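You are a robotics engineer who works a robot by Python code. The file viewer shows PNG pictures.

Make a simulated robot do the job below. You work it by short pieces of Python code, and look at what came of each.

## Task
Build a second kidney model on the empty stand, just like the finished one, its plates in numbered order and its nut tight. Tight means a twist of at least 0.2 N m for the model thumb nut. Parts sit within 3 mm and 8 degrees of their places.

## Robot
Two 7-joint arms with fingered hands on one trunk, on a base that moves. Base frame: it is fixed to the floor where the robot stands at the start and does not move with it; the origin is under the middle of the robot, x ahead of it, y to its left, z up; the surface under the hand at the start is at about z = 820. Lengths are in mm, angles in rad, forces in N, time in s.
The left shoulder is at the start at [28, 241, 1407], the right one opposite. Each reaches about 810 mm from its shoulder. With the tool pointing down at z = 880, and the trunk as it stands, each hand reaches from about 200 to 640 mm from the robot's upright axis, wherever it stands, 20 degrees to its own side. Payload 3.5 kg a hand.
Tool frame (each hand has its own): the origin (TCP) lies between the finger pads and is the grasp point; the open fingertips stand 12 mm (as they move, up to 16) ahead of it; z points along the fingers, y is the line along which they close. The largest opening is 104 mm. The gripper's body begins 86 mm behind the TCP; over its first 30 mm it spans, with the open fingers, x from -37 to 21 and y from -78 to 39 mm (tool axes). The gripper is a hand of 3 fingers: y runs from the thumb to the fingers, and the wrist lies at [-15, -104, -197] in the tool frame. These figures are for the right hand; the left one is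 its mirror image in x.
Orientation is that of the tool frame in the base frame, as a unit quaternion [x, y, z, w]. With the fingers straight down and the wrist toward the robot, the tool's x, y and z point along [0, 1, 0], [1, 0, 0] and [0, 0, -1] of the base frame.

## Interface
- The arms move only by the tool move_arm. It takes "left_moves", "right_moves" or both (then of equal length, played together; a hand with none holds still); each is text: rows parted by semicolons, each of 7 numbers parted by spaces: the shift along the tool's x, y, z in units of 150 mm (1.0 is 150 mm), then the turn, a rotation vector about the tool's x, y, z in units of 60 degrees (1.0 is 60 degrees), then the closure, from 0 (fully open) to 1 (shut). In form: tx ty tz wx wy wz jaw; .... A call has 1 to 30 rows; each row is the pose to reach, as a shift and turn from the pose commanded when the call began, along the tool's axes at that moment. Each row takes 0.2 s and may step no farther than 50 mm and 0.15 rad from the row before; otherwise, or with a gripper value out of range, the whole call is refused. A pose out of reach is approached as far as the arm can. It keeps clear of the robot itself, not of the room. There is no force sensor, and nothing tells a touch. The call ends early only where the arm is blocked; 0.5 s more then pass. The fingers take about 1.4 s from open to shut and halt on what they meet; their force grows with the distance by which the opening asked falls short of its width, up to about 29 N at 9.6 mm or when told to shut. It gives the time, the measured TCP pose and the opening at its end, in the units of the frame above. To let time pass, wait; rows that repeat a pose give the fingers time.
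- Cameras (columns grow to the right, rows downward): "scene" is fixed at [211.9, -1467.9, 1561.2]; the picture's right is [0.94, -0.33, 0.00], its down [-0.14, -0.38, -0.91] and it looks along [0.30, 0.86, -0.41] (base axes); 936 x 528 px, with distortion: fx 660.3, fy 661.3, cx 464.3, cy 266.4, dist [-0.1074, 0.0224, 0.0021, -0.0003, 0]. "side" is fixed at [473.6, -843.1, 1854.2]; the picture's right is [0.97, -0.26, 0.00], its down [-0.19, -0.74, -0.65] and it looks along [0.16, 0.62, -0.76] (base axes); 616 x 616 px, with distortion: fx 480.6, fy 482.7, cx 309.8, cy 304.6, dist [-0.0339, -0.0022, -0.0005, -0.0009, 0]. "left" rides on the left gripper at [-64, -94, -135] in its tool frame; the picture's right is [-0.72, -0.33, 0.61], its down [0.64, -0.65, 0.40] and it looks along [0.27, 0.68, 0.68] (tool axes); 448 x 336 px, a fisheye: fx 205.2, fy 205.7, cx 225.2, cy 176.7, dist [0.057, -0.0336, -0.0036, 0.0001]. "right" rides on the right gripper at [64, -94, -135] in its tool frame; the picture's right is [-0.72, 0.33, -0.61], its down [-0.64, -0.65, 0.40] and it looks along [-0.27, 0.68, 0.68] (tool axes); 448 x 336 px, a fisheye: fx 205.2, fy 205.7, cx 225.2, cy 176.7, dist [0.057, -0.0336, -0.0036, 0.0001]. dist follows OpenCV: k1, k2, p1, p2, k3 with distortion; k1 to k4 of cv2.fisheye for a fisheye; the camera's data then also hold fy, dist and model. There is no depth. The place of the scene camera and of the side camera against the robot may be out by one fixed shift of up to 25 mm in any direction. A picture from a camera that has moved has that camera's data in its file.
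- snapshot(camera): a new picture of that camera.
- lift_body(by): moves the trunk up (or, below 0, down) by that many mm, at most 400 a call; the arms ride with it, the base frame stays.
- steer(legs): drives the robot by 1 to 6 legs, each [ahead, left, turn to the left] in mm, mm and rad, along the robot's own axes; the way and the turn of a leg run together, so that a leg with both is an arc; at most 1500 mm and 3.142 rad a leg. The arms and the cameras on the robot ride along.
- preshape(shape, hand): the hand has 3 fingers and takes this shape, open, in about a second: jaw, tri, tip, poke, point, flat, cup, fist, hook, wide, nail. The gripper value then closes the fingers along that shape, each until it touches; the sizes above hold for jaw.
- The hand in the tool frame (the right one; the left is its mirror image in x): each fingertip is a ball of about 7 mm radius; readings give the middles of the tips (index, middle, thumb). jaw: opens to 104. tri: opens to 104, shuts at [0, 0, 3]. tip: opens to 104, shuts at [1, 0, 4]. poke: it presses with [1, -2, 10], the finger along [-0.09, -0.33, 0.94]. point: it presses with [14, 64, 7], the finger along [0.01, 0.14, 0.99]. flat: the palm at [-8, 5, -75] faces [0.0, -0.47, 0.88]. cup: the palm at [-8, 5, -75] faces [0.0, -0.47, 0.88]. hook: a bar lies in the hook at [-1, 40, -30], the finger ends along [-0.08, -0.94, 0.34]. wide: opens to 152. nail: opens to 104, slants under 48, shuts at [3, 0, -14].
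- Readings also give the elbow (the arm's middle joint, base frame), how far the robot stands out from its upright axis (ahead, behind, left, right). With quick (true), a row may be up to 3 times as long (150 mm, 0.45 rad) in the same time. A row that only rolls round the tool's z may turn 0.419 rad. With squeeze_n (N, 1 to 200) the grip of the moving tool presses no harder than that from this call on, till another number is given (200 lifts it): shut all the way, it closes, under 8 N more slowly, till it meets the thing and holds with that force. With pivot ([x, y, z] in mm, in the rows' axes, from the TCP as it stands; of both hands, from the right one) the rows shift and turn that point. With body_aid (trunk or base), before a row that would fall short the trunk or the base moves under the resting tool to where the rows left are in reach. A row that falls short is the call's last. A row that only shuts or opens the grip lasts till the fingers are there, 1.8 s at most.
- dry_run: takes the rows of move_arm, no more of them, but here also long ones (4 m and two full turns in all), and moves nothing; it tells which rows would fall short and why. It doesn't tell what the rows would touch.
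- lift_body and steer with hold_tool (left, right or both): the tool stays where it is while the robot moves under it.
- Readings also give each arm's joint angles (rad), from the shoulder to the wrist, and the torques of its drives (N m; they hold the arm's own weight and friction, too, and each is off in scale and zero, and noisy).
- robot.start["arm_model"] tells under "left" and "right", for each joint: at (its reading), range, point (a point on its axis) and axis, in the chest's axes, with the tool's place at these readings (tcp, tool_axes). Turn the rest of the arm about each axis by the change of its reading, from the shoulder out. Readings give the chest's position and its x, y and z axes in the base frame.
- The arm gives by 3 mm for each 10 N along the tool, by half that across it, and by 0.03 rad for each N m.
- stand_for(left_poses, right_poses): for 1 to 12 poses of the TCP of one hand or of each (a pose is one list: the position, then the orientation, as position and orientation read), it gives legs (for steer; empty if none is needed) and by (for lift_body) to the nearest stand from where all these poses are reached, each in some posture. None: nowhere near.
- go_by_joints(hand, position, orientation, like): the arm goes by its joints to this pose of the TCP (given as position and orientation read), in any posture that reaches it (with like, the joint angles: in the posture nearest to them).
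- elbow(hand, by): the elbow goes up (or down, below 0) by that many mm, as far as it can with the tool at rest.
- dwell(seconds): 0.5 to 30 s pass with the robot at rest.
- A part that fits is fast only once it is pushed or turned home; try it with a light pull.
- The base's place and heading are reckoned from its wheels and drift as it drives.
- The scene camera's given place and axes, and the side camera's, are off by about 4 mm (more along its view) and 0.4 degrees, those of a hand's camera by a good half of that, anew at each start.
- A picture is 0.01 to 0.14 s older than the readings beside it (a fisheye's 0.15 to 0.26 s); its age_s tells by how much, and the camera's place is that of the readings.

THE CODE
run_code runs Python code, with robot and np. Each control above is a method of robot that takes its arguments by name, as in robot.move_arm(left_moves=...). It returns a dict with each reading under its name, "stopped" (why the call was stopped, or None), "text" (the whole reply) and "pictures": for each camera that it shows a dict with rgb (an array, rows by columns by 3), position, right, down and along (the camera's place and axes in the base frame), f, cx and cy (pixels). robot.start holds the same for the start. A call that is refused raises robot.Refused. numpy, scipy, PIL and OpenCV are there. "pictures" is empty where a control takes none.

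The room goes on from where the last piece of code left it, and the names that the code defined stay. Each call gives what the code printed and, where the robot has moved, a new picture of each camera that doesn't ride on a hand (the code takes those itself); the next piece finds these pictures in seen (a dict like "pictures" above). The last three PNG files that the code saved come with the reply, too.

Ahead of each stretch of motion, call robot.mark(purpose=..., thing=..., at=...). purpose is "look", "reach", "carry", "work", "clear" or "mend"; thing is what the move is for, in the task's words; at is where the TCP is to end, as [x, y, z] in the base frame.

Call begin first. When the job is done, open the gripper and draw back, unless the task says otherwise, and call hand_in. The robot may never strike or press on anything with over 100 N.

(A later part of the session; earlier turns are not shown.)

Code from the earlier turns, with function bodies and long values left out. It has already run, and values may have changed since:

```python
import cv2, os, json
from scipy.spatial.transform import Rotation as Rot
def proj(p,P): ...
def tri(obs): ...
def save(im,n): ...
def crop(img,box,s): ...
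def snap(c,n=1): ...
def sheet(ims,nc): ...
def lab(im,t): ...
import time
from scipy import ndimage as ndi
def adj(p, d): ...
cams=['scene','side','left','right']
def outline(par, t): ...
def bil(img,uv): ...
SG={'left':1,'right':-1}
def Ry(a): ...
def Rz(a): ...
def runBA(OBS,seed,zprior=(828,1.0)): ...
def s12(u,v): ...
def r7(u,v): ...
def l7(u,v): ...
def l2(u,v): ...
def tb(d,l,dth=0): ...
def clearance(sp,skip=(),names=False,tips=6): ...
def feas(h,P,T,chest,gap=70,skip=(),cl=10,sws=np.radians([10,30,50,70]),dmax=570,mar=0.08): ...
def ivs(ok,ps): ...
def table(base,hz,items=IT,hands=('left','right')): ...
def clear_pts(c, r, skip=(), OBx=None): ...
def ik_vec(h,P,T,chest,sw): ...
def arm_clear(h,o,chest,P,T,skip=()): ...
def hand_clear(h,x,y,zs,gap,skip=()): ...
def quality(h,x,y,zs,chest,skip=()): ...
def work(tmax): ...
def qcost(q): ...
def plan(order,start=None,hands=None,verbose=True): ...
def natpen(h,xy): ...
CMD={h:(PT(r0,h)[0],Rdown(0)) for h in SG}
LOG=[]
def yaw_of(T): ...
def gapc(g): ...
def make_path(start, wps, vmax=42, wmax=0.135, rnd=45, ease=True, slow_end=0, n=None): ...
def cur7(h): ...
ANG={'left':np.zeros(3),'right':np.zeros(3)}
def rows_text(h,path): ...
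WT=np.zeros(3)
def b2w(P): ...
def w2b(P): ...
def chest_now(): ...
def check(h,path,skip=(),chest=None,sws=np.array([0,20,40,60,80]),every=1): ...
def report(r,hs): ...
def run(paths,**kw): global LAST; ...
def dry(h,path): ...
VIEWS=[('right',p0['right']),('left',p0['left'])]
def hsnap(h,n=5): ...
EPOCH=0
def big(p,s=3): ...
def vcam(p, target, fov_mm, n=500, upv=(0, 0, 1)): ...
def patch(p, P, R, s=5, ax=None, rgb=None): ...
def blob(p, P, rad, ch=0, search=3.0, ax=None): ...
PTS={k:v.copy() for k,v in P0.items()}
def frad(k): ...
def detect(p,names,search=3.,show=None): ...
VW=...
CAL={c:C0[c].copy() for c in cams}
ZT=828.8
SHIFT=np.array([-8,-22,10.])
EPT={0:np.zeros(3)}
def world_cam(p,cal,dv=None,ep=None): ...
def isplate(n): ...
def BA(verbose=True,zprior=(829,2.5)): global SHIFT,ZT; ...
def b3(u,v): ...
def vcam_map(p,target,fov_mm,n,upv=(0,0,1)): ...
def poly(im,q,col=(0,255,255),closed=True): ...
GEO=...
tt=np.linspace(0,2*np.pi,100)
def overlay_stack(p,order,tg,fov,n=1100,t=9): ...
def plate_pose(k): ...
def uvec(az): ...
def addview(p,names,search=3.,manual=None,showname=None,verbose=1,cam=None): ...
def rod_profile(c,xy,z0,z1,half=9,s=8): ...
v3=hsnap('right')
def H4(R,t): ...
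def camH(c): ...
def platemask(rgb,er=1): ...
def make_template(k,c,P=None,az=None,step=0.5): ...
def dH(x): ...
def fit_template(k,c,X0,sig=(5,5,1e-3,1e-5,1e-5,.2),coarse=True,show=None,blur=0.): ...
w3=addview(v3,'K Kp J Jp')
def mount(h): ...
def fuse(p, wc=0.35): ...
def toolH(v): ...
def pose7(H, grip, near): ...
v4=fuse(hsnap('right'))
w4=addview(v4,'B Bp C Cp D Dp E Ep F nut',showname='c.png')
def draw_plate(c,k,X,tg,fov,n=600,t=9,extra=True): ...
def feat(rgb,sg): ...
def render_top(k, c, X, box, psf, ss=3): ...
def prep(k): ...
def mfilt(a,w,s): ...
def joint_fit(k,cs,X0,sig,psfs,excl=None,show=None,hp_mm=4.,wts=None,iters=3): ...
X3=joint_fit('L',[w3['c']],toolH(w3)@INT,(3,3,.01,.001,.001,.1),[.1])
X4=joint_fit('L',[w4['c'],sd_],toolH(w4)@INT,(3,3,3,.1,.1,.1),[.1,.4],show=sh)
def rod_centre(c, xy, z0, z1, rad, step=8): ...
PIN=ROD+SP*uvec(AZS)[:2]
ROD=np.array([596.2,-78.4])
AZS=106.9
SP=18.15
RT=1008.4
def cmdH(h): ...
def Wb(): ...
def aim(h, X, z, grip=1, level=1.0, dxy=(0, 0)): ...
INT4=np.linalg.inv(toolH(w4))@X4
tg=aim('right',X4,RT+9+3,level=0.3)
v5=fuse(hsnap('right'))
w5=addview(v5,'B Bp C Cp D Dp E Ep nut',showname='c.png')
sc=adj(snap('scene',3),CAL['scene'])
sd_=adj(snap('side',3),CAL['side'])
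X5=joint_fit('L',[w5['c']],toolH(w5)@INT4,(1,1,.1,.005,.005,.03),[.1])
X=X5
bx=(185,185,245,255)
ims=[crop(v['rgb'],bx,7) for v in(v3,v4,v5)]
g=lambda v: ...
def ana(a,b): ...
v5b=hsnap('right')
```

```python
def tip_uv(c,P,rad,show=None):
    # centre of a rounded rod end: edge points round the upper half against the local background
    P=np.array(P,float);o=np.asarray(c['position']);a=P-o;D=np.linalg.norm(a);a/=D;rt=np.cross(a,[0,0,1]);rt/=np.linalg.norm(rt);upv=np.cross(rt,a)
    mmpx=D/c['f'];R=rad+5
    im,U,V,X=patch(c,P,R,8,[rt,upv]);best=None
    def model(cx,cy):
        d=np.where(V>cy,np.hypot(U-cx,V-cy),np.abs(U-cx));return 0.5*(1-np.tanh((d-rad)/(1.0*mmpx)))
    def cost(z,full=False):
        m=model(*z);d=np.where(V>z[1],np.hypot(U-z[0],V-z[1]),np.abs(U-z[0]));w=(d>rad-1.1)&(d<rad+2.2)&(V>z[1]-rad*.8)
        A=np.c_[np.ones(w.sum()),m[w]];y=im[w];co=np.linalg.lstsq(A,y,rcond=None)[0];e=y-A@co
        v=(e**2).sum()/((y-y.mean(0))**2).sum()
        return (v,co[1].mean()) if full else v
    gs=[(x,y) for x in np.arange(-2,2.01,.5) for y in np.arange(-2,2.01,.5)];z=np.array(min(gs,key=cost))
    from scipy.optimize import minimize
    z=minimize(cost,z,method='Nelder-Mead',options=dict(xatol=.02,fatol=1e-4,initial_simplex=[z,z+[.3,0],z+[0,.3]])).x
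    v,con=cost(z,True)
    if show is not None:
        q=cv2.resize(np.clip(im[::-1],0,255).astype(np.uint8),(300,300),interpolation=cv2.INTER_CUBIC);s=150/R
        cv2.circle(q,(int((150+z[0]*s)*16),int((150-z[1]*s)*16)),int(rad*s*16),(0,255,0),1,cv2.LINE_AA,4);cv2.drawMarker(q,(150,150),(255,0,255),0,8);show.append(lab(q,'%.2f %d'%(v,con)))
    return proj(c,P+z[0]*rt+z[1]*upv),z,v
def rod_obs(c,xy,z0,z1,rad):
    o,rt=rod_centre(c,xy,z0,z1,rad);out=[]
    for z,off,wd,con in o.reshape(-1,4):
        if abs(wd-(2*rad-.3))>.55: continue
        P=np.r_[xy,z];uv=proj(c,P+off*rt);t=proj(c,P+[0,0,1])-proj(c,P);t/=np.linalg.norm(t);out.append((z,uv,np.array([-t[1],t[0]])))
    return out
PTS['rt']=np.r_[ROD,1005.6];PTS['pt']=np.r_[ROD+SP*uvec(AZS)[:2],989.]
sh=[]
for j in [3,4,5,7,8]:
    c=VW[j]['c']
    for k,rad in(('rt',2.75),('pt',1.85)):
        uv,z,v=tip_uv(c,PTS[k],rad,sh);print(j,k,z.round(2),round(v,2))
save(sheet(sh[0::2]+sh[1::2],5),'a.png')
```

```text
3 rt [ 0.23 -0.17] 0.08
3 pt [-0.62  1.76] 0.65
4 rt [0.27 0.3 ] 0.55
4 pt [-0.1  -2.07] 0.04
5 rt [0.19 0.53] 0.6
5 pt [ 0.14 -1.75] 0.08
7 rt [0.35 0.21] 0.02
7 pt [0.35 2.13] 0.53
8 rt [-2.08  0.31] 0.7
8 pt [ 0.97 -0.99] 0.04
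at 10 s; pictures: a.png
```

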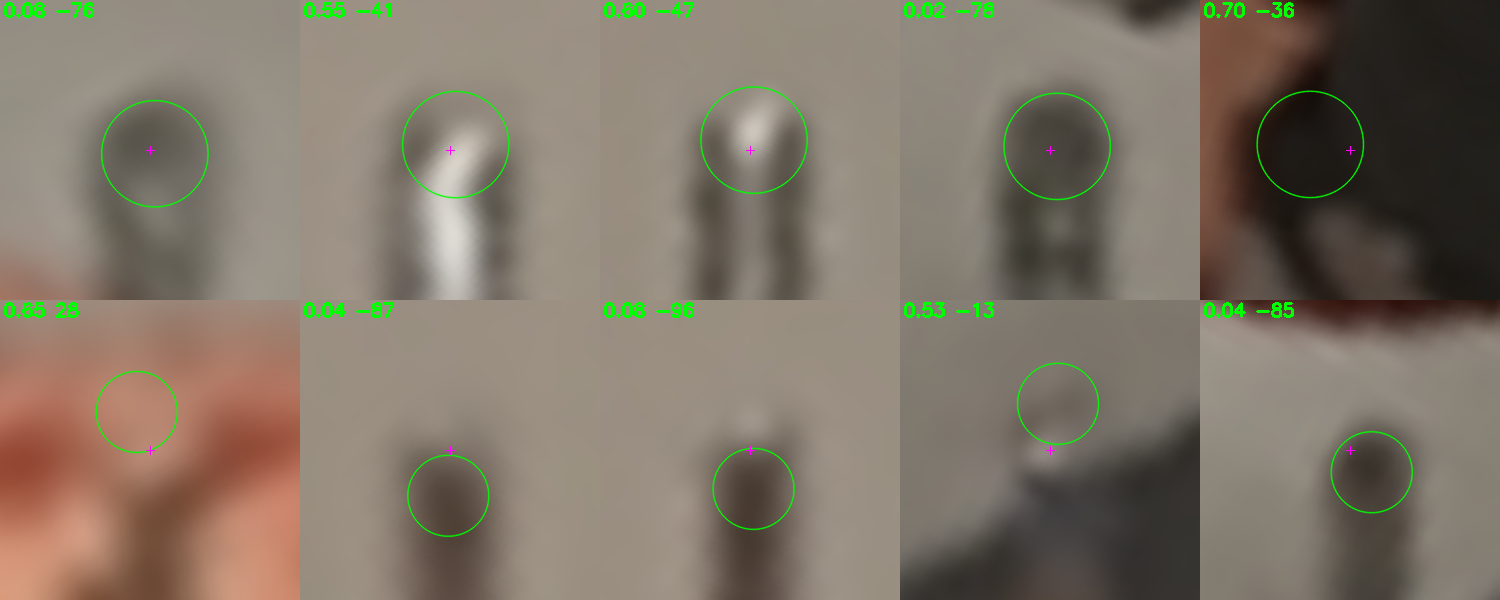

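```python
def edge_obs(c,a,b,ts=np.arange(.08,.95,.12),rng=2.5,mincon=35):
    A,B=PTS[a],PTS[b];out=[];f=c['rgb'].astype(np.float32).mean(-1)
    for t in ts:
        P=A+(B-A)*t;uv=proj(c,P)
        if not(8<uv[0]<f.shape[1]-8 and 8<uv[1]<f.shape[0]-8): continue
        d=proj(c,P+(B-A)*.01)-uv;d/=np.linalg.norm(d);n=np.array([-d[1],d[0]]);s=np.arange(-7,7.01,.1)
        Q=np.array([proj(c,P+(B-A)*e) for e in np.linspace(-.04,.04,9)]);pr=bil(f,Q[:,None]+s[None,:,None]*n)
        g=ndi.gaussian_filter1d(pr,5,axis=1,order=1);gm=g.mean(0);m=np.abs(s)<=rng;i=np.where(m)[0][np.abs(gm[m]).argmax()]
        if abs(s[i])>rng-.15: continue
        p_=pr.mean(0);lo,hi=p_[max(i-32,0):i-24].mean(),p_[i+24:i+32].mean()
        if abs(hi-lo)<mincon or pr[:,max(i-32,0):i-24].std()>5 or pr[:,i+24:i+32].std()>7 or min(lo,hi)<25: continue
        seg=(p_[i-24:i+25]-lo)/(hi-lo);x=s[i+24]+.05-seg.sum()*.1
        out.append((a,b,t,uv+x*n,n))
    return out
def far_edges(c):
    out=[]
    cs=['cFL','cBL','cBR','cFR'];ctr=np.mean([PTS[k] for k in cs],0)
    for a,b in zip(cs,cs[1:]+cs[:1]):
        mid=(PTS[a]+PTS[b])/2;nr=(mid-ctr)/np.linalg.norm(mid-ctr)
        if (c['position']-mid)@nr<-3: out+=edge_obs(c,a,b)
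    return out
PTS.update(cBR=np.array([670.3,-114.3,845.3]),cBL=np.array([623.8,38.2,845.3]),cFL=np.array([509,3.3,845.3]),cFR=np.array([555.5,-149.2,845.3]))
def BA(verbose=1,zprior=(829.5,2.5),active=None):
    global ZT,SHIFT,ROD,AZS,PIN
    names=sorted(set(k for v in VW for k in v['obs'])|{'rt','pt','cFL','cBL','cBR','cFR'});ni={n:i for i,n in enumerate(names)}
    hv=[i for i,v in enumerate(VW) if v['cam'] in SG];eps=sorted(e for e in EPT if e>0)
    oV=28;oE=oV+6*len(hv);oP=oE+3*len(eps);vi={j:oV+6*i for i,j in enumerate(hv)}
    x0=np.concatenate([SHIFT]+[CAL[c]-(np.r_[SHIFT,0,0,0] if c not in SG else 0) for c in cams]+[[ZT]]+[VW[j].get('dv',np.zeros(6)) for j in hv]+[EPT[e] for e in eps]+[PTS[n] for n in names])
    def camof(x,j):
        v=VW[j];ci=cams.index(v['cam']);cal=x[3+6*ci:9+6*ci].copy()
        if v['cam'] not in SG: cal[:3]+=x[:3];return world_cam(v['p'],cal)
        e=v['p'].get('epoch',0)
        return world_cam(v['p'],cal,x[vi[j]:vi[j]+6],x[oE+3*eps.index(e):oE+3*eps.index(e)+3] if e else None)
    pre=[]
    for j,v in enumerate(VW):
        # every observation is one row: (point a, point b, t, z or nan, pixel, normal, sigma)
        R=[]
        for k,q in v['obs'].items():
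            s=v.get('sig',{}).get(k,0.25)
            R+=[(ni[k],ni[k],0,np.nan,q,(1,0),s),(ni[k],ni[k],0,np.nan,q,(0,1),s)]
        for k,z,q,n in v.get('rods',[]): R.append((ni[k],ni[k],0,z,q,n,.22))
        for a,b,t,q,n in v.get('edges',[]): R.append((ni[a],ni[b],t,np.nan,q,n,.3))
        ci=cams.index(v['cam']);cols=list(range(3+6*ci,9+6*ci))
        if j in vi:
            cols+=list(range(vi[j],vi[j]+6));e=v['p'].get('epoch',0)
            if e: cols+=list(range(oE+3*eps.index(e),oE+3*eps.index(e)+3))
        else: cols+=[0,1,2]
        pre.append(([np.array([r[i] for r in R],float if i>1 else int) for i in range(7)],cols) if R else None)
    def vres(c,pr,P,dP=0):
        a,b,t,z,q,n,s=pr;X=P[a]*(1-t[:,None])+P[b]*t[:,None]+dP;X[:,2]=np.where(np.isnan(z),X[:,2],z)
        return ((proj(c,X)-q)*n).sum(1)/s
    sc=np.concatenate([[14]*3]+[[2.5*s]*3+[0.004*s]*3 for s in(1,1,.55,.55)]+[[zprior[1]]]+[[.6]*3+[.0022]*3]*len(hv)+[[25,25,.05]]*len(eps))
    xp=np.zeros(len(x0));xp[27]=zprior[0];xp[oP:]=x0[oP:];H0=np.diag(1/np.r_[sc,np.full(len(x0)-oP,30.)]**2);g0=H0@xp
    def tie(i,j,s):
        H0[i,i]+=1/s**2;H0[j,j]+=1/s**2;H0[i,j]-=1/s**2;H0[j,i]-=1/s**2
    for n in names:
        if isplate(n): tie(oP+3*ni[n]+2,27,.15)
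    for n in('bs','rs','cFL','cBL','cBR','cFR'): tie(oP+3*ni[n]+2,oP+3*ni['ys']+2,.1 if n[0]!='c' else .3)
    x=x0.copy()
    for it in range(5):
        H=H0.copy();g=H0@x-g0;P=x[oP:].reshape(-1,3);allr=[]
        for j,pr in enumerate(pre):
            if pr is None: allr.append(np.zeros(0));continue
            pr,cols=pr;c=camof(x,j);r=vres(c,pr,P);allr.append(r);J=np.zeros((len(r),len(x)))
            for k in cols:
                xx=x.copy();xx[k]+=1e-5;J[:,k]=(vres(camof(xx,j),pr,P)-r)/1e-5
            for d in range(3):
                jd=(vres(c,pr,P,np.eye(3)[d]*1e-4)-r)/1e-4;ii=np.arange(len(r))
                np.add.at(J,(ii,oP+3*pr[0]+d),jd*(1-pr[2]));np.add.at(J,(ii,oP+3*pr[1]+d),jd*pr[2])
            w=1/(1+(r/(2.0 if it>0 else 15))**2);nz=np.where(np.abs(J).sum(0)>0)[0];Jn=J[:,nz]
            H[np.ix_(nz,nz)]+=Jn.T@(Jn*w[:,None]);g[nz]+=Jn.T@(r*w)
        x-=np.linalg.solve(H,g)
    sd=np.sqrt(np.diag(np.linalg.inv(H)))
    SHIFT=x[:3].copy();ZT=x[27]
    for i,c in enumerate(cams): CAL[c]=x[3+6*i:9+6*i]+(np.r_[SHIFT,0,0,0] if c not in SG else 0)
    for j in hv: VW[j]['dv']=x[vi[j]:vi[j]+6].copy()
    for i,e in enumerate(eps): EPT[e]=x[oE+3*i:oE+3*i+3].copy()
    for n in names: PTS[n]=x[oP+3*ni[n]:oP+3*ni[n]+3].copy()
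    for j,v in enumerate(VW): v['c']=camof(x,j)
    ROD=PTS['rt'][:2].copy();PIN=PTS['pt'][:2].copy();AZS=np.degrees(np.arctan2(*(PIN-ROD)[::-1]))
    if EPOCH: WT[:]=EPT[EPOCH]
    if verbose:
        print('ZT %.2f+-%.2f rms %.2f'%(ZT,sd[27],np.sqrt(np.mean(np.concatenate(allr)**2))),'rod',PTS['rt'].round(2),'az %.1f sp %.2f'%(AZS,np.linalg.norm(PIN-ROD)),'stand z %.2f'%PTS['ys'][2],'cal',{c[0]:CAL[c][:3].round(1).tolist() for c in SG})
        for j in hv[-verbose:]:
            v=VW[j];print(j,v['cam'],'dv',v['dv'][:3].round(2),np.degrees(v['dv'][3:]).round(2),'n',len(v['obs']),len(v.get('rods',[])),len(v.get('edges',[])),'rms %.2f'%np.sqrt(np.mean(allr[j]**2)) if len(allr[j]) else '',{k:np.round(proj(v['c'],PTS[k])-q,1).tolist() for k,q in v['obs'].items() if np.linalg.norm(proj(v['c'],PTS[k])-q)>.5})
        if eps: print('epochs',{e:(EPT[e][:2].round(1).tolist(),round(float(np.degrees(EPT[e][2])),2)) for e in eps[-2:]})
def add_stand(v,z0=848,z1=1005,tip=False,edges=True):
    c=v['c'];v['rods']=[('rt',*o) for o in rod_obs(c,ROD,z0,z1,3)]+[('pt',*o) for o in rod_obs(c,PIN,z0,min(z1,987),2)]
    if edges: v['edges']=far_edges(c)
    if tip:
        uv,z,q=tip_uv(c,PTS['rt'],2.75)
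        if q<.15: v['obs']['rt']=uv;v.setdefault('sig',{})['rt']=.2
        print('tip',z.round(2),round(q,2))
PIN=PTS['pt'][:2].copy()
for j in [3,4,5,7,8]: add_stand(VW[j],z1=1005 if j!=8 else 985,tip=j in(3,7))
for j in [4,5]: VW[j]['obs']['rt']=tip_uv(VW[j]['c'],PTS['rt'],2.75)[0];VW[j]['sig']={'rt':.35}
for j in [0,1,2]: VW[j]['edges']=far_edges(VW[j]['c'])
VW[8]['obs'].pop('Bp')
t0=time.time();BA(6);print(time.time()-t0)
print({k:PTS[k].round(1).tolist() for k in['cFL','cBL','cBR','cFR','ys','bs','rs']})
for j in(7,8): print('actual-cmd',(toolH(VW[j])[:3,3]-VW[j]['p']['cmd'][0]).round(2),tip_uv(VW[j]['c'],PTS['pt'],1.85)[1])
XL=make_template('L',VW[5]['c']);X3=joint_fit('L',[w3['c']],H4(Rz(np.radians(107.4)),np.r_[X3[:2,3],ZT]),(3,3,.01,.001,.001,.1),[.1]);INT=np.linalg.inv(toolH(w3))@X3
X5=joint_fit('L',[w5['c']],toolH(w5)@INT,(3,3,.01,.005,.005,.1),[.1]);print(X5[:3,3]-np.r_[ROD,0],np.degrees(np.arctan2(X5[1,0],X5[0,0])))
sd_=adj(snap('side',3),CAL['side'])
X5b=joint_fit('L',[w5['c'],sd_],X5,(3,3,1,.01,.01,.1),[.1,.4]);print(X5b[:3,3]-np.r_[ROD,0],np.degrees(np.arctan2(X5b[1,0],X5b[0,0])))
```

```text
tip [ 0.23 -0.17] 0.08
tip [0.35 0.21] 0.02
ZT 830.27+-1.12 rms 0.50 rod [ 595.49  -78.56 1006.15] az 106.5 sp 17.99 stand z 844.95 cal {'l': [0.5, -0.4, 1.7], 'r': [-0.2, 0.4, -1.7]}
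3 right dv [-0.37  0.15  0.03] [-0.03  0.12  0.02] n 22 11 22 rms 0.41 {}
4 right dv [ 0.03 -0.3   0.22] [ 0.06 -0.12 -0.24] n 12 20 20 rms 0.31 {}
5 right dv [ 0.68 -0.64  0.79] [-0.05 -0.02 -0.01] n 7 30 11 rms 1.02 {}
6 right dv [-0.39  0.6  -0.86] [ 0.09 -0.01 -0.05] n 2 0 0 rms 0.32 {}
7 right dv [-0.6  -0.49 -1.44] [-0.13  0.17  0.08] n 11 18 19 rms 0.40 {}
8 right dv [0.44 0.75 1.44] [ 0.07 -0.09  0.06] n 8 19 20 rms 0.41 {}
0.33356356620788574
{'cFL': [509.8, 4.1, 844.8], 'cBL': [621.8, 39.4, 844.8], 'cBR': [670.5, -113.4, 844.9], 'cFR': [557.6, -149.9, 844.9], 'ys': [539.8, -34.1, 845.0], 'bs': [558.2, -5.1, 845.0], 'rs': [588.8, 4.8, 845.0]}
actual-cmd [ 0.5  -0.47 -0.89] [0.07117252 2.0058568 ]
actual-cmd [1.5  1.34 0.86] [ 0.40063782 -0.43349152]
shift [0.2 0.1 0. ] +- [0.04 0.12 0.01] turn [-0.    0.   -0.19] +- [0.06 0.06 0.39] rms [(402, 0.5)]
shift [-0.21 -1.21  0.  ] +- [0.06 0.14 0.01] turn [-0.32 -0.11 -0.48] +- [0.57 0.32 0.45] rms [(355, 0.5)]
[2.99155747e-01 1.69336318e+00 1.02147170e+03] 104.00230392150357
shift [-0.45 -0.48 -1.5 ] +- [0.09 0.16 0.23] turn [-2.18 -1.46 -0.69] +- [1.   0.77 0.47] rms [(354, 0.51), (62, 0.94)]
[8.87158017e-01 1.38478076e+00 1.01997289e+03] 103.35104001079655
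at 10 s; pictures: none, as the robot has not moved
```

```python
Xm=H4(Rz(np.radians(103.7)),np.r_[ROD+[.6,1.5],1020.7])
a=aim('right',Xm,1020.2);b=aim('right',Xm,1012.7)
pa=np.array([a,a+(b-a)*.25,a+(b-a)*.6,b]);print(pa.round(2))
r=run({'right':pa});print(r['right_joint torques'],LOG[-2][1]['right_joint torques'])
v6=fuse(hsnap('right'));w6=addview(v6,'B C Cp D Dp E Ep nut',verbose=0);add_stand(w6,z1=980);BA(1)
print('actual-cmd',(toolH(w6)[:3,3]-CMD['right'][0]).round(2))
X6=joint_fit('L',[w6['c']],toolH(w6)@np.linalg.inv(toolH(w5))@X5,(3,3,.01,.02,.02,.1),[.1]);print(X6[:3,3]-np.r_[ROD,0],np.degrees(np.arctan2(X6[1,0],X6[0,0])))
sc=adj(snap('scene',3),CAL['scene']);sd_=adj(snap('side',3),CAL['side']);X=X6
save(sheet([vcam(w6['c'],X[:3,3]+[0,8,-10],70,600),draw_plate(sc,'L',X,X[:3,3]-[0,0,15],80),draw_plate(sd_,'L',X,X[:3,3]-[0,0,15],80),cv2.resize(ana(g(v5),g(v6)),(514,600))],2),'a.png')
```

```text
[[ 5.93130e+02 -6.99300e+01  1.02140e+03  1.58300e+01  5.80000e-01
  -1.73000e+00  1.00000e+00]
 [ 5.93130e+02 -6.99300e+01  1.01953e+03  1.58300e+01  5.80000e-01
  -1.73000e+00  1.00000e+00]
 [ 5.93130e+02 -6.99300e+01  1.01690e+03  1.58300e+01  5.80000e-01
  -1.73000e+00  1.00000e+00]
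 [ 5.93130e+02 -6.99300e+01  1.01390e+03  1.58300e+01  5.80000e-01
  -1.73000e+00  1.00000e+00]]
t11.1 right pos [ 594.8  -68.2 1013.5] err [ 1.7  1.7 -0.4] rot err [ 0.07  0.11 -0.13] gap 17.1 swivel 33 q [0.77, 0.11, -0.7, 1.13, 0.32, -1.04, 0.35] tips [[4.1, 14.9, 4.1], [-10.6, 15.4, 3.3], [1.0, -18.8, 2.8]]
[12.07, -0.5, 2.37, 4.41, 0.21, 0.22, 0.07] [13.17, -1.34, 2.88, 4.81, -0.15, 0.62, 0.02]
ZT 830.36+-1.11 rms 0.50 rod [ 595.37  -78.6  1006.11] az 107.1 sp 17.98 stand z 845.00 cal {'l': [0.6, -0.3, 1.8], 'r': [-0.1, 0.3, -1.8]}
9 right dv [0.2  0.31 0.96] [ 0.01 -0.07  0.04] n 8 18 20 rms 0.50 {}
actual-cmd [1.14 0.85 1.  ]
shift [0.01 0.01 0.  ] +- [0.09 0.16 0.01] turn [-2.07  0.33  0.67] +- [0.94 0.7  0.48] rms [(364, 0.46)]
[-4.77830957e-01 -2.06529093e-01  1.01388176e+03] 107.30786525843571
at 11 s; pictures: scene, side, a.png
```

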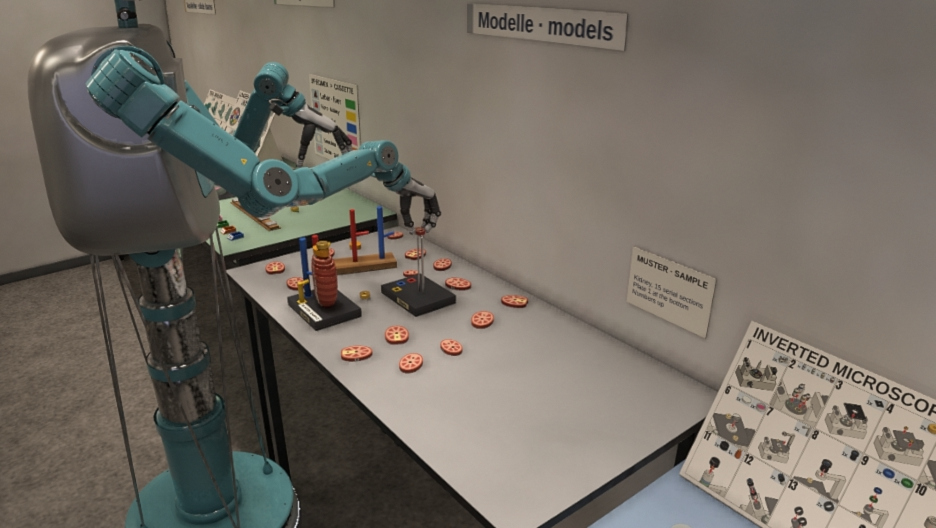

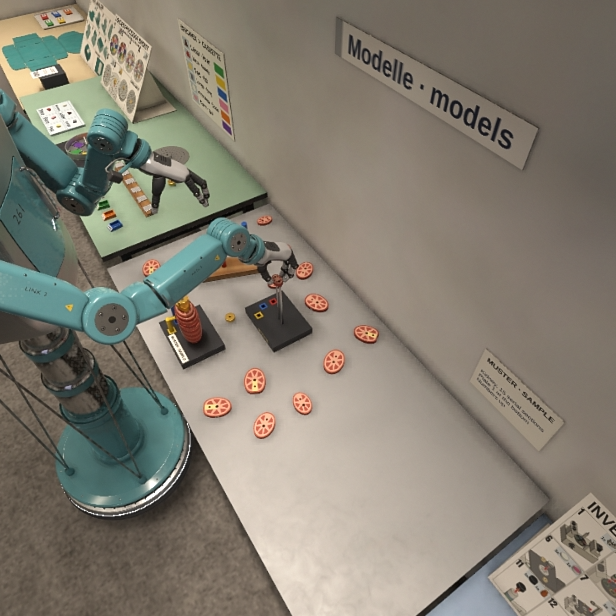

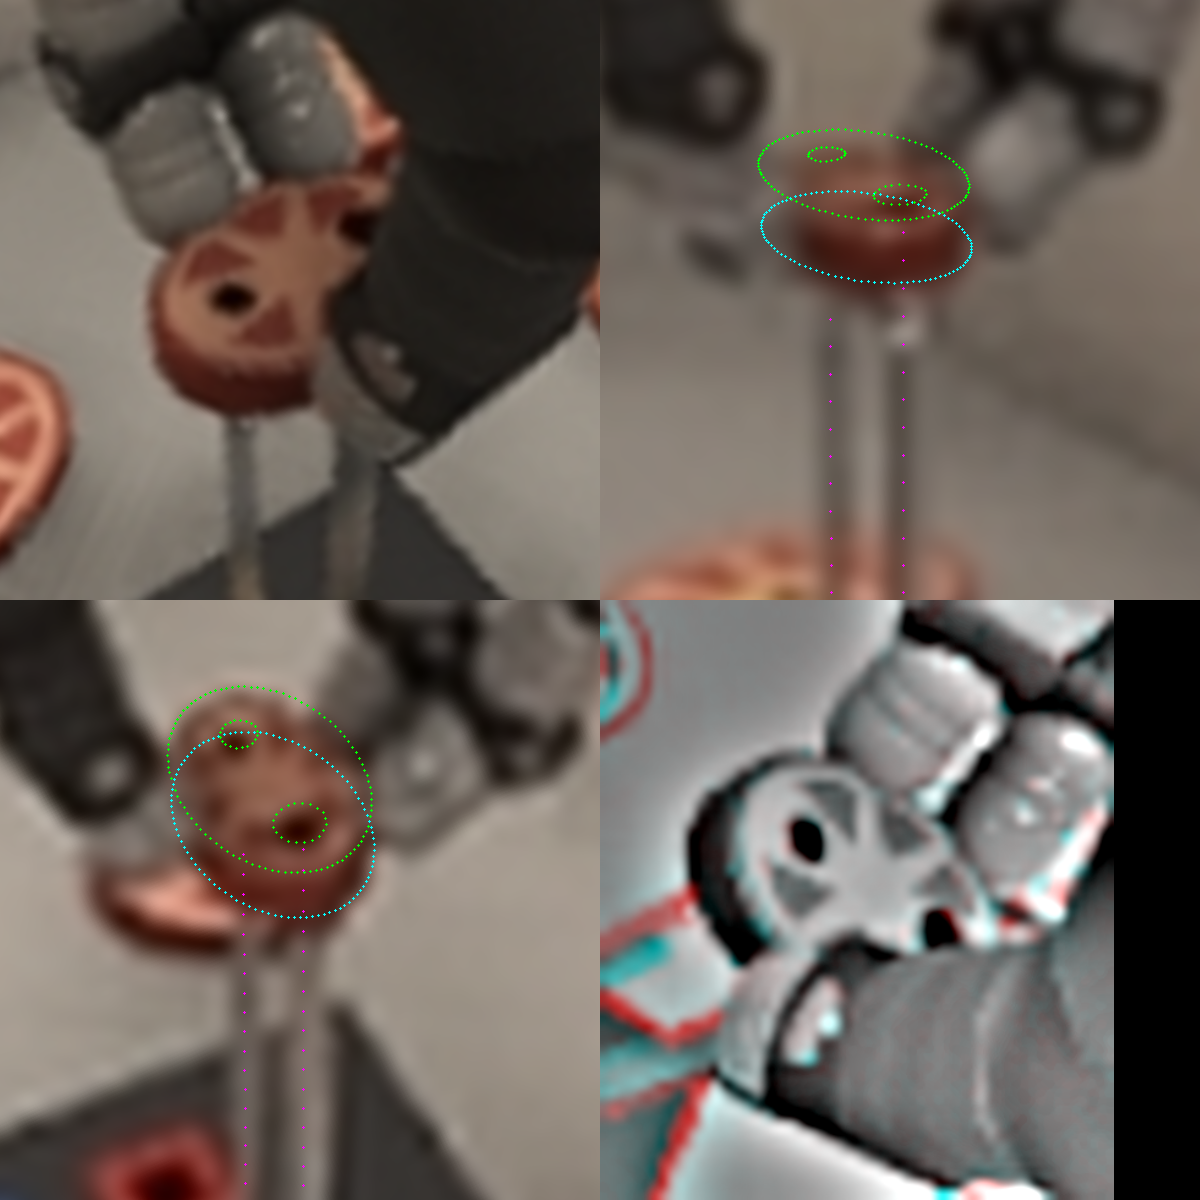

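```python
Ht=toolH(w6)
im,U,V,_=patch(sc,Ht[:3,3]+[0,0,50],90,5,[Ht[:3,1],[0,0,-1]]);im=np.clip(im,0,255).astype(np.uint8).copy()
for z in range(0,120,10): y=int((90+50-z)*5);cv2.line(im,(440,y),(460,y),(0,255,0));cv2.putText(im,str(z),(465,y+4),0,.4,(0,255,0))
save(im,'b.png')
a=cur7('right');pa=np.array([a+[0,0,-d,0,0,0,0] for d in(4,9,13,17,22,30,40,47,50)])
r=run({'right':pa});print(r['right_joint torques'])
v7=fuse(hsnap('right'))
sc=adj(snap('scene',3),CAL['scene']);sd_=adj(snap('side',3),CAL['side']);c=adj(v7,CAL['right'])
save(sheet([vcam(c,[*ROD,960],90,600),vcam(sc,[*ROD,975],180,600),vcam(sd_,[*ROD,975],180,600),cv2.resize(ana(g(v6),g(v7)),(514,600))],2),'a.png')
```

```text
t13.1 right pos [594.4 -70.1 962. ] err [ 1.3 -0.2 -1.9] rot err [ 0.07  0.11 -0.29] gap 17.1 swivel 33 q [0.75, 0.06, -0.71, 0.95, 0.3, -0.87, 0.32] tips [[6.2, 15.5, 4.0], [-10.7, 15.6, 4.3], [-0.5, -18.0, 2.6]]
[12.7, -1.56, 2.28, 4.17, 0.2, 0.29, -0.07]
at 13 s; pictures: scene, side, b.png, a.png
```

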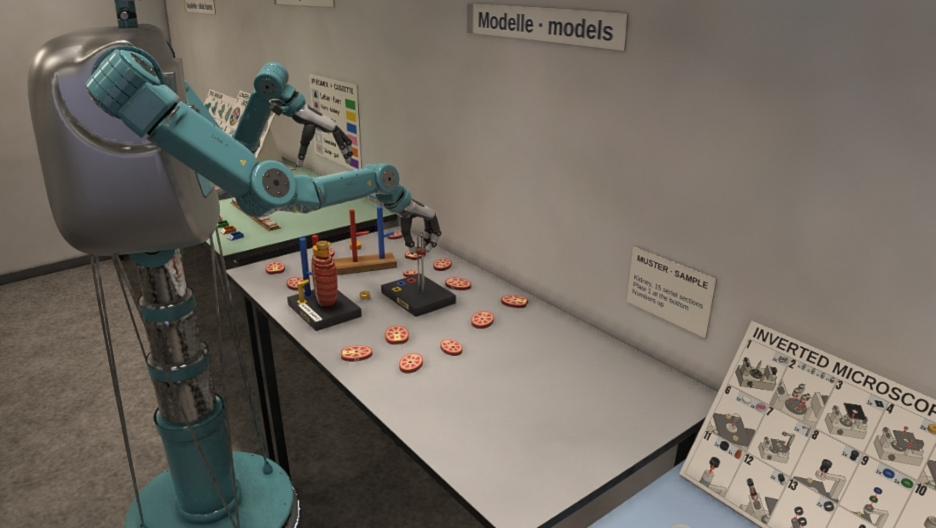

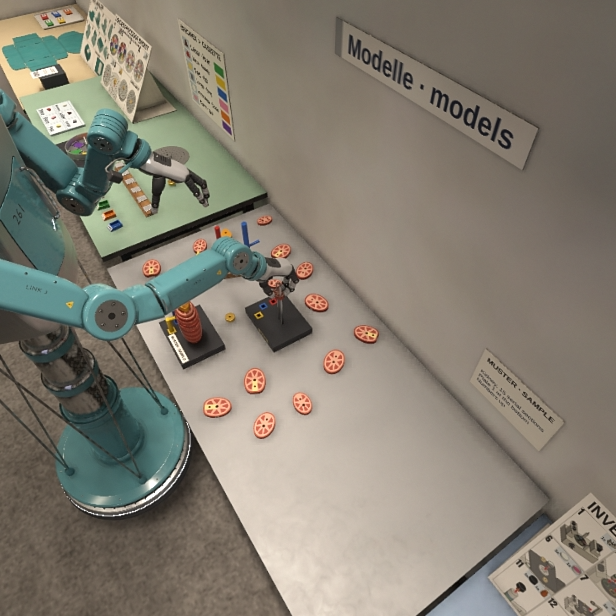

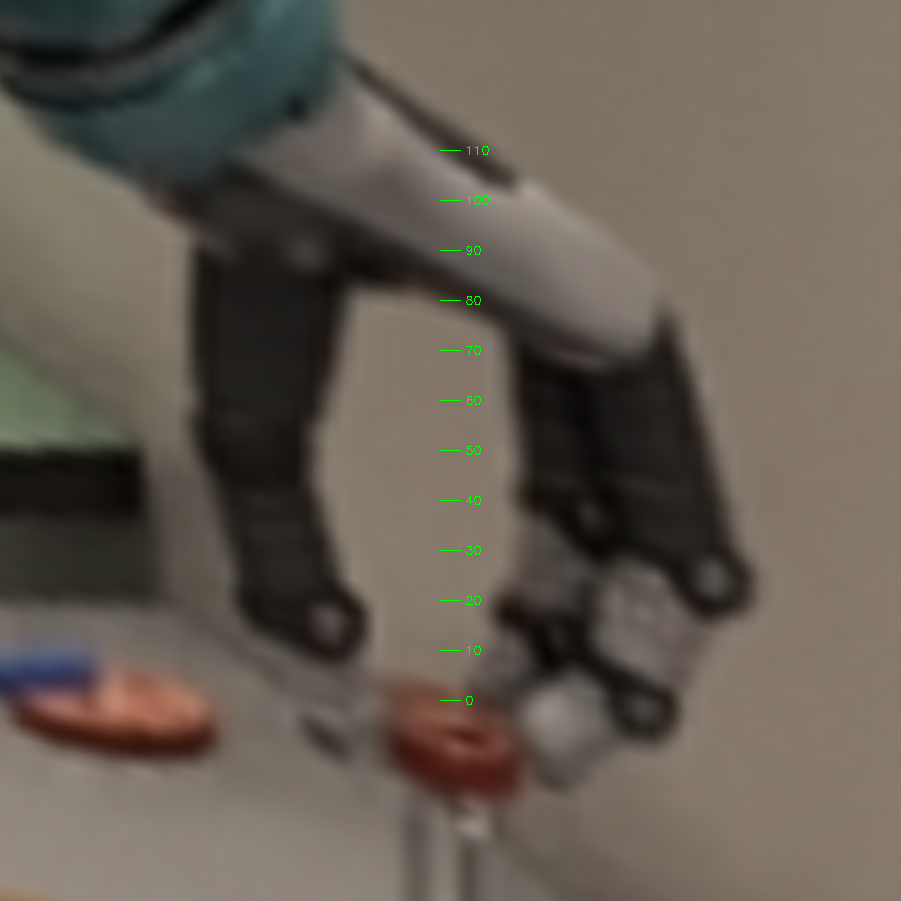

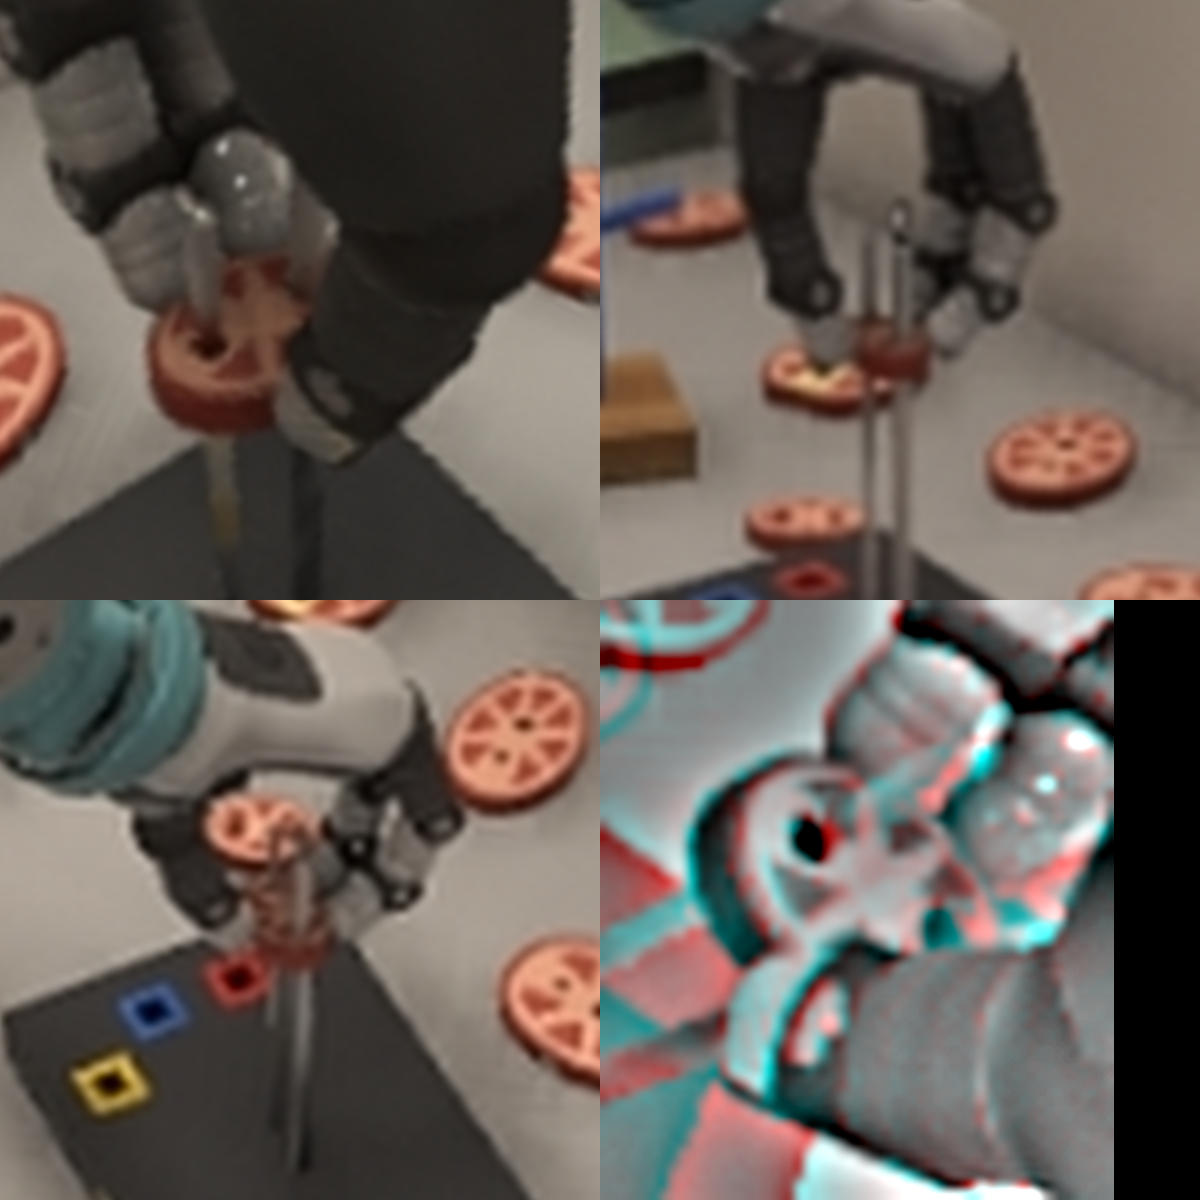

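```python
a=cur7('right');b=a+[0,0,-21,0,0,0,0];o=b.copy();o[6]=gapc(42)
r=run({'right':np.array([a+[0,0,-7,0,0,0,0],a+[0,0,-16,0,0,0,0],b])})
robot.mark(purpose='clear',thing='plate 1',at=[593,-70,1040])
r=run({'right':o[None]})
v8=fuse(hsnap('right'));save(big(v8),'a.png')
sc=adj(snap('scene',3),CAL['scene']);save(vcam(sc,[*ROD,920],220,800),'b.png')
```

```text
t14.2 right pos [593.4 -68.9 943.9] err [0.3 1.  1. ] rot err [ 0.09 -0.05 -0.13] gap 17.6 swivel 32 q [0.75, 0.04, -0.72, 0.86, 0.3, -0.79, 0.31] tips [[6.2, 15.5, 4.0], [-10.7, 15.6, 4.3], [-0.5, -18.0, 2.6]]
t15.5 right pos [592.1 -69.3 944.4] err [-1.   0.6  1.5] rot err [-0.    0.01 -0.13] gap 39.4 swivel 32 q [0.75, 0.04, -0.72, 0.86, 0.3, -0.79, 0.31] tips [[6.5, 28.9, 3.4], [-11.1, 28.1, 3.7], [0.6, -28.7, 3.8]]
at 16 s; pictures: scene, side, a.png, b.png
```

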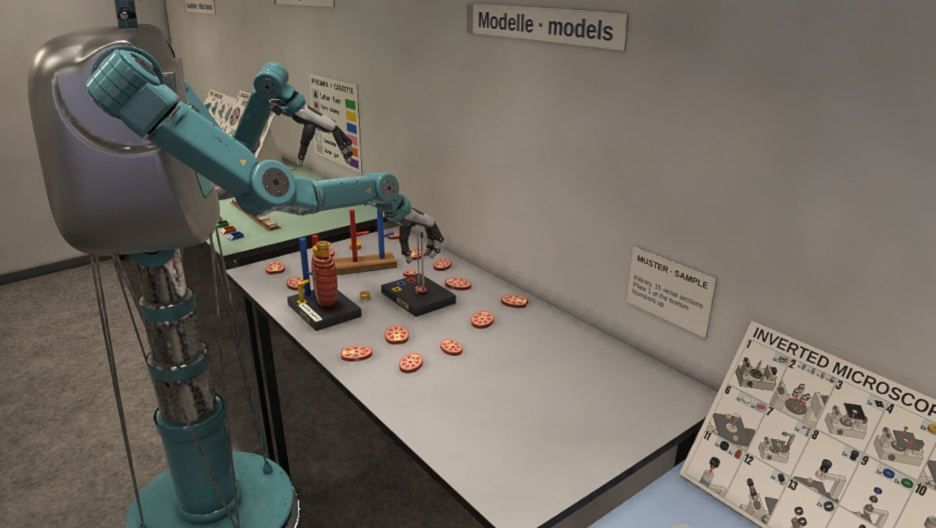

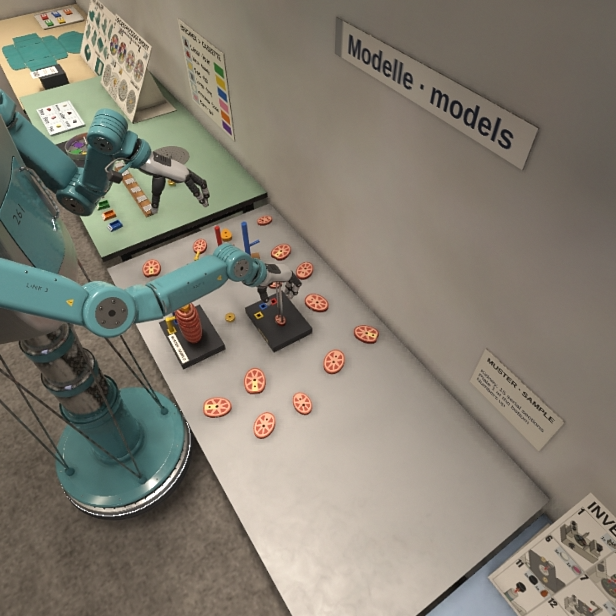

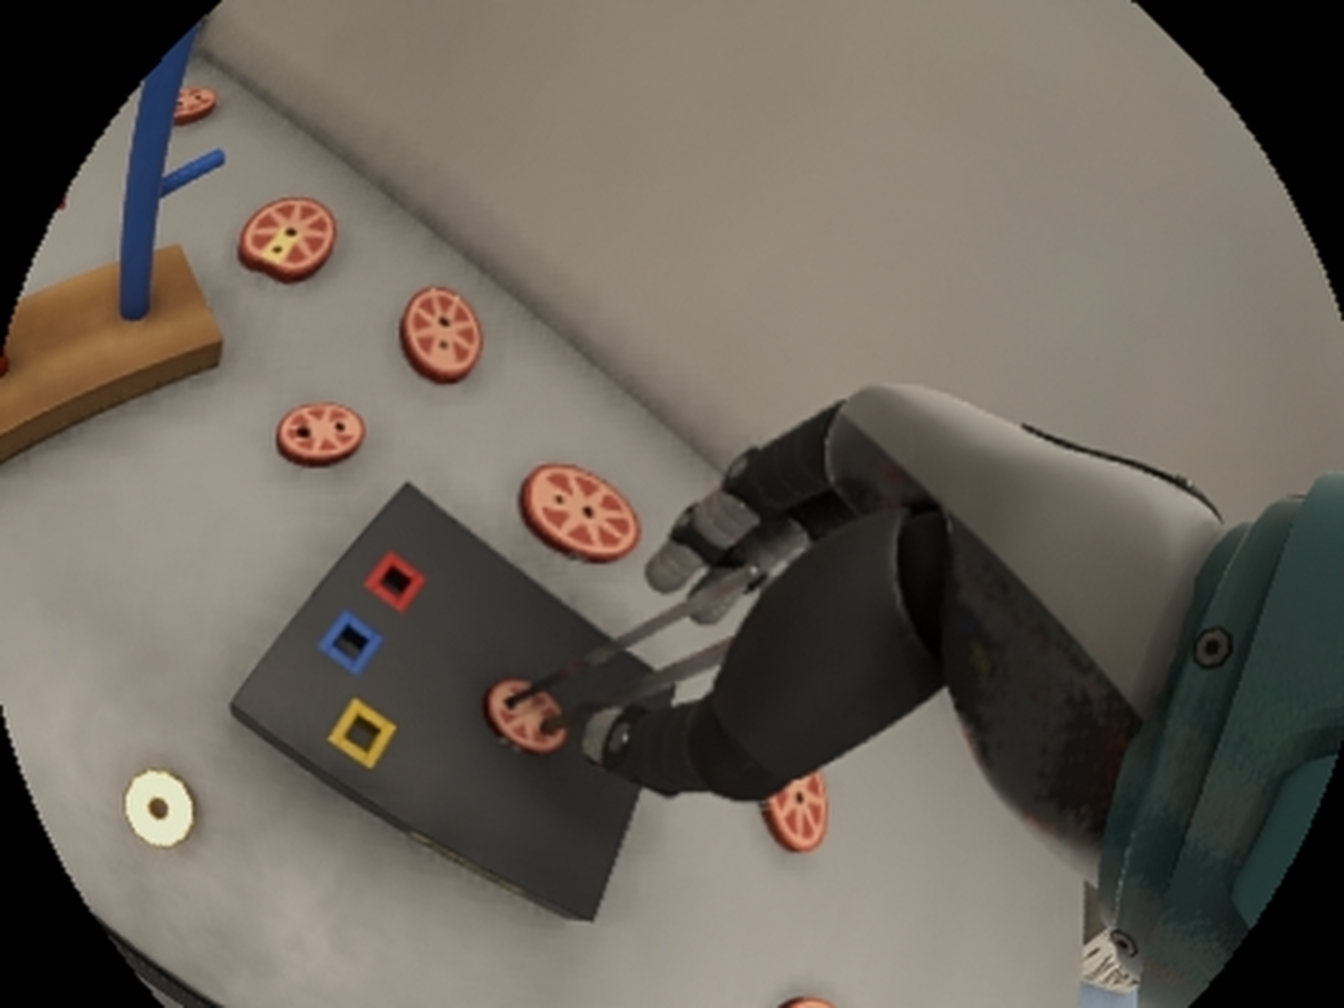

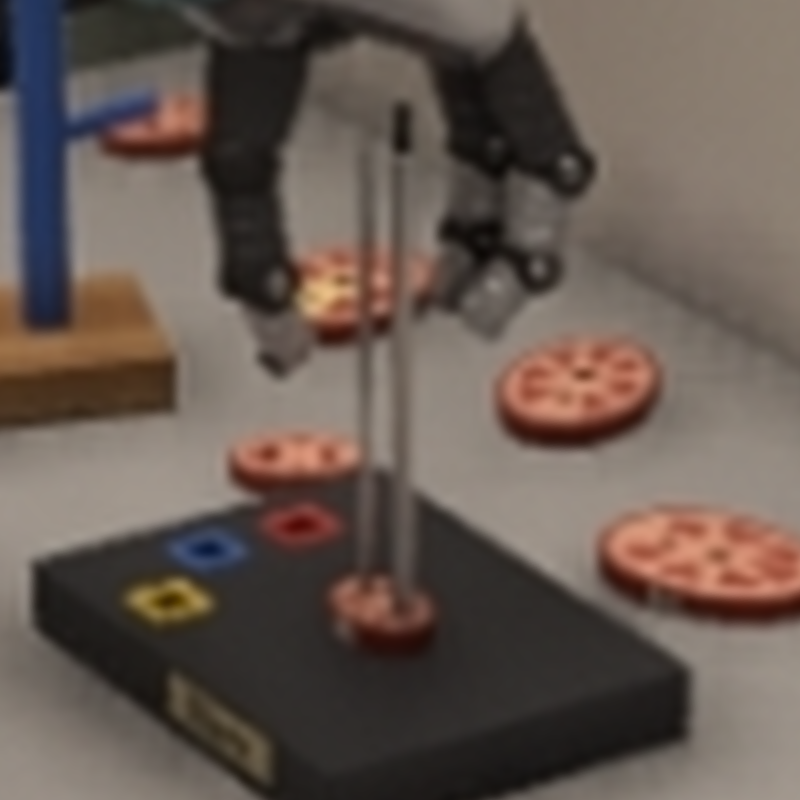

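```python
w8=addview(v8,'C Cp D Dp E Ep G Gp nut',verbose=0,showname='c.png',search=4);add_stand(w8,z0=870,z1=975);BA(1)
SAM=PTS['snut'][:2];SAZ=107.3
def sam2w(u,v,z): return np.r_[SAM,0]+u*uvec(SAZ)+v*uvec(SAZ+90)+[0,0,z]
def w2loc(P,o,az): d=np.array(P,float)-np.r_[o,0];return np.array([d@uvec(az),d@uvec(az+90),P[2]])
print({k:w2loc(PTS[k],ROD,AZS).round(1) for k in['ys','bs','rs','cFL','cBL','cBR','cFR']})
c2,c1=VW[5]['c'],VW[4]['c']
for n,o in {'blue tip':[(c2,b3(309,104)),(VW[2]['c'],l7(993,428))],'blue root':[(c2,b3(197,76)),(c1,b3(110,350))],
 'yel tip':[(c2,b3(214,175)),(c1,b3(131,421)),(VW[2]['c'],l7(1034,497))],'yel top':[(c2,b3(122,203)),(c1,b3(83,447))],'yel foot':[(c2,b3(124,351)),(c1,b3(101,515))],
 'red root':[(c1,b3(168,272)),(VW[3]['c'],r7(132,215))],'red top':[(c1,b3(186,92)),(VW[3]['c'],r7(40,82)),(VW[2]['c'],l7(806,465))],'red foot':[(c2,b3(233,217)),(c1,b3(155,396))]}.items():
    X,e=tri(o);print(n,X.round(1),w2loc(X,SAM,SAZ).round(1),[a.tolist() for a in e])
ims=[]
for z in(915,930):
    im,U,V,_=patch(VW[2]['c'],sam2w(45,5,z),60,5,[uvec(SAZ),uvec(SAZ+90)]);im=np.clip(im,0,255).astype(np.uint8).copy()
    for k in 'EB':
        a,b,cc,nd=GEO[k];o=outline([0,0,0,a/2,b/2,cc,nd],tt);poly(im,(o-[45,5]+60)*5)
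    for u in range(0,100,10): cv2.putText(im,str(u),((u+15)*5-8,15),0,.4,(0,255,0));im[20:30,(u+15)*5]=(0,255,0)
    ims.append(lab(im,z))
save(np.hstack(ims),'a.png')
```

```text
ZT 830.83+-1.09 rms 0.50 rod [ 595.12  -78.9  1006.39] az 107.1 sp 17.96 stand z 845.54 cal {'l': [0.7, -0.5, 1.9], 'r': [-0.2, 0.3, -1.7]}
10 right dv [ 0.13  1.09 -1.45] [-0.04  0.03 -0.03] n 9 7 18 rms 0.37 {}
{'ys': array([ 58.8,  40.2, 845.5]), 'bs': array([ 81.1,  14.1, 845.6]), 'rs': array([ 81.5, -18. , 845.5]), 'cFL': array([103.9,  57.6, 845.4]), 'cBL': array([104.9, -59.7, 845.4]), 'cBR': array([-55.3, -61.2, 845.5]), 'cFR': array([-57. ,  51.6, 845.5])}
blue tip [343.6 -32.  914.2] [ 43.    4.3 914.2] [[-0.1, -0.0], [-0.0, -0.1]]
blue root [325.9  -5.9 909.2] [ 73.1  13.4 909.2] [[0.7, 0.1], [-0.5, -0.0]]
yel tip [324.5 -31.9 899.2] [ 48.8  22.4 899.2] [[-0.2, -0.7], [0.2, 0.5], [-0.1, 0.0]]
yel top [304.7 -27.6 894.1] [ 58.7  40.1 894.1] [[0.4, 0.0], [-0.2, 0.0]]
yel foot [303.7 -32.9 851.4] [ 54.   42.6 851.4] [[0.1, 0.0], [-0.1, 0.0]]
red root [354.7   6.1 923.1] [ 76.1 -17.7 923.1] [[-0.2, -0.1], [0.1, -0.0]]
red top [353.5  11.4 994.7] [ 81.5 -18.1 994.7] [[0.1, -0.0], [0.1, -0.1], [0.1, 0.1]]
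red foot [350.8   5.7 849.1] [ 76.9 -13.9 849.1] [[-0.9, -0.4], [0.7, 0.2]]
at 16 s; pictures: c.png, a.png
```

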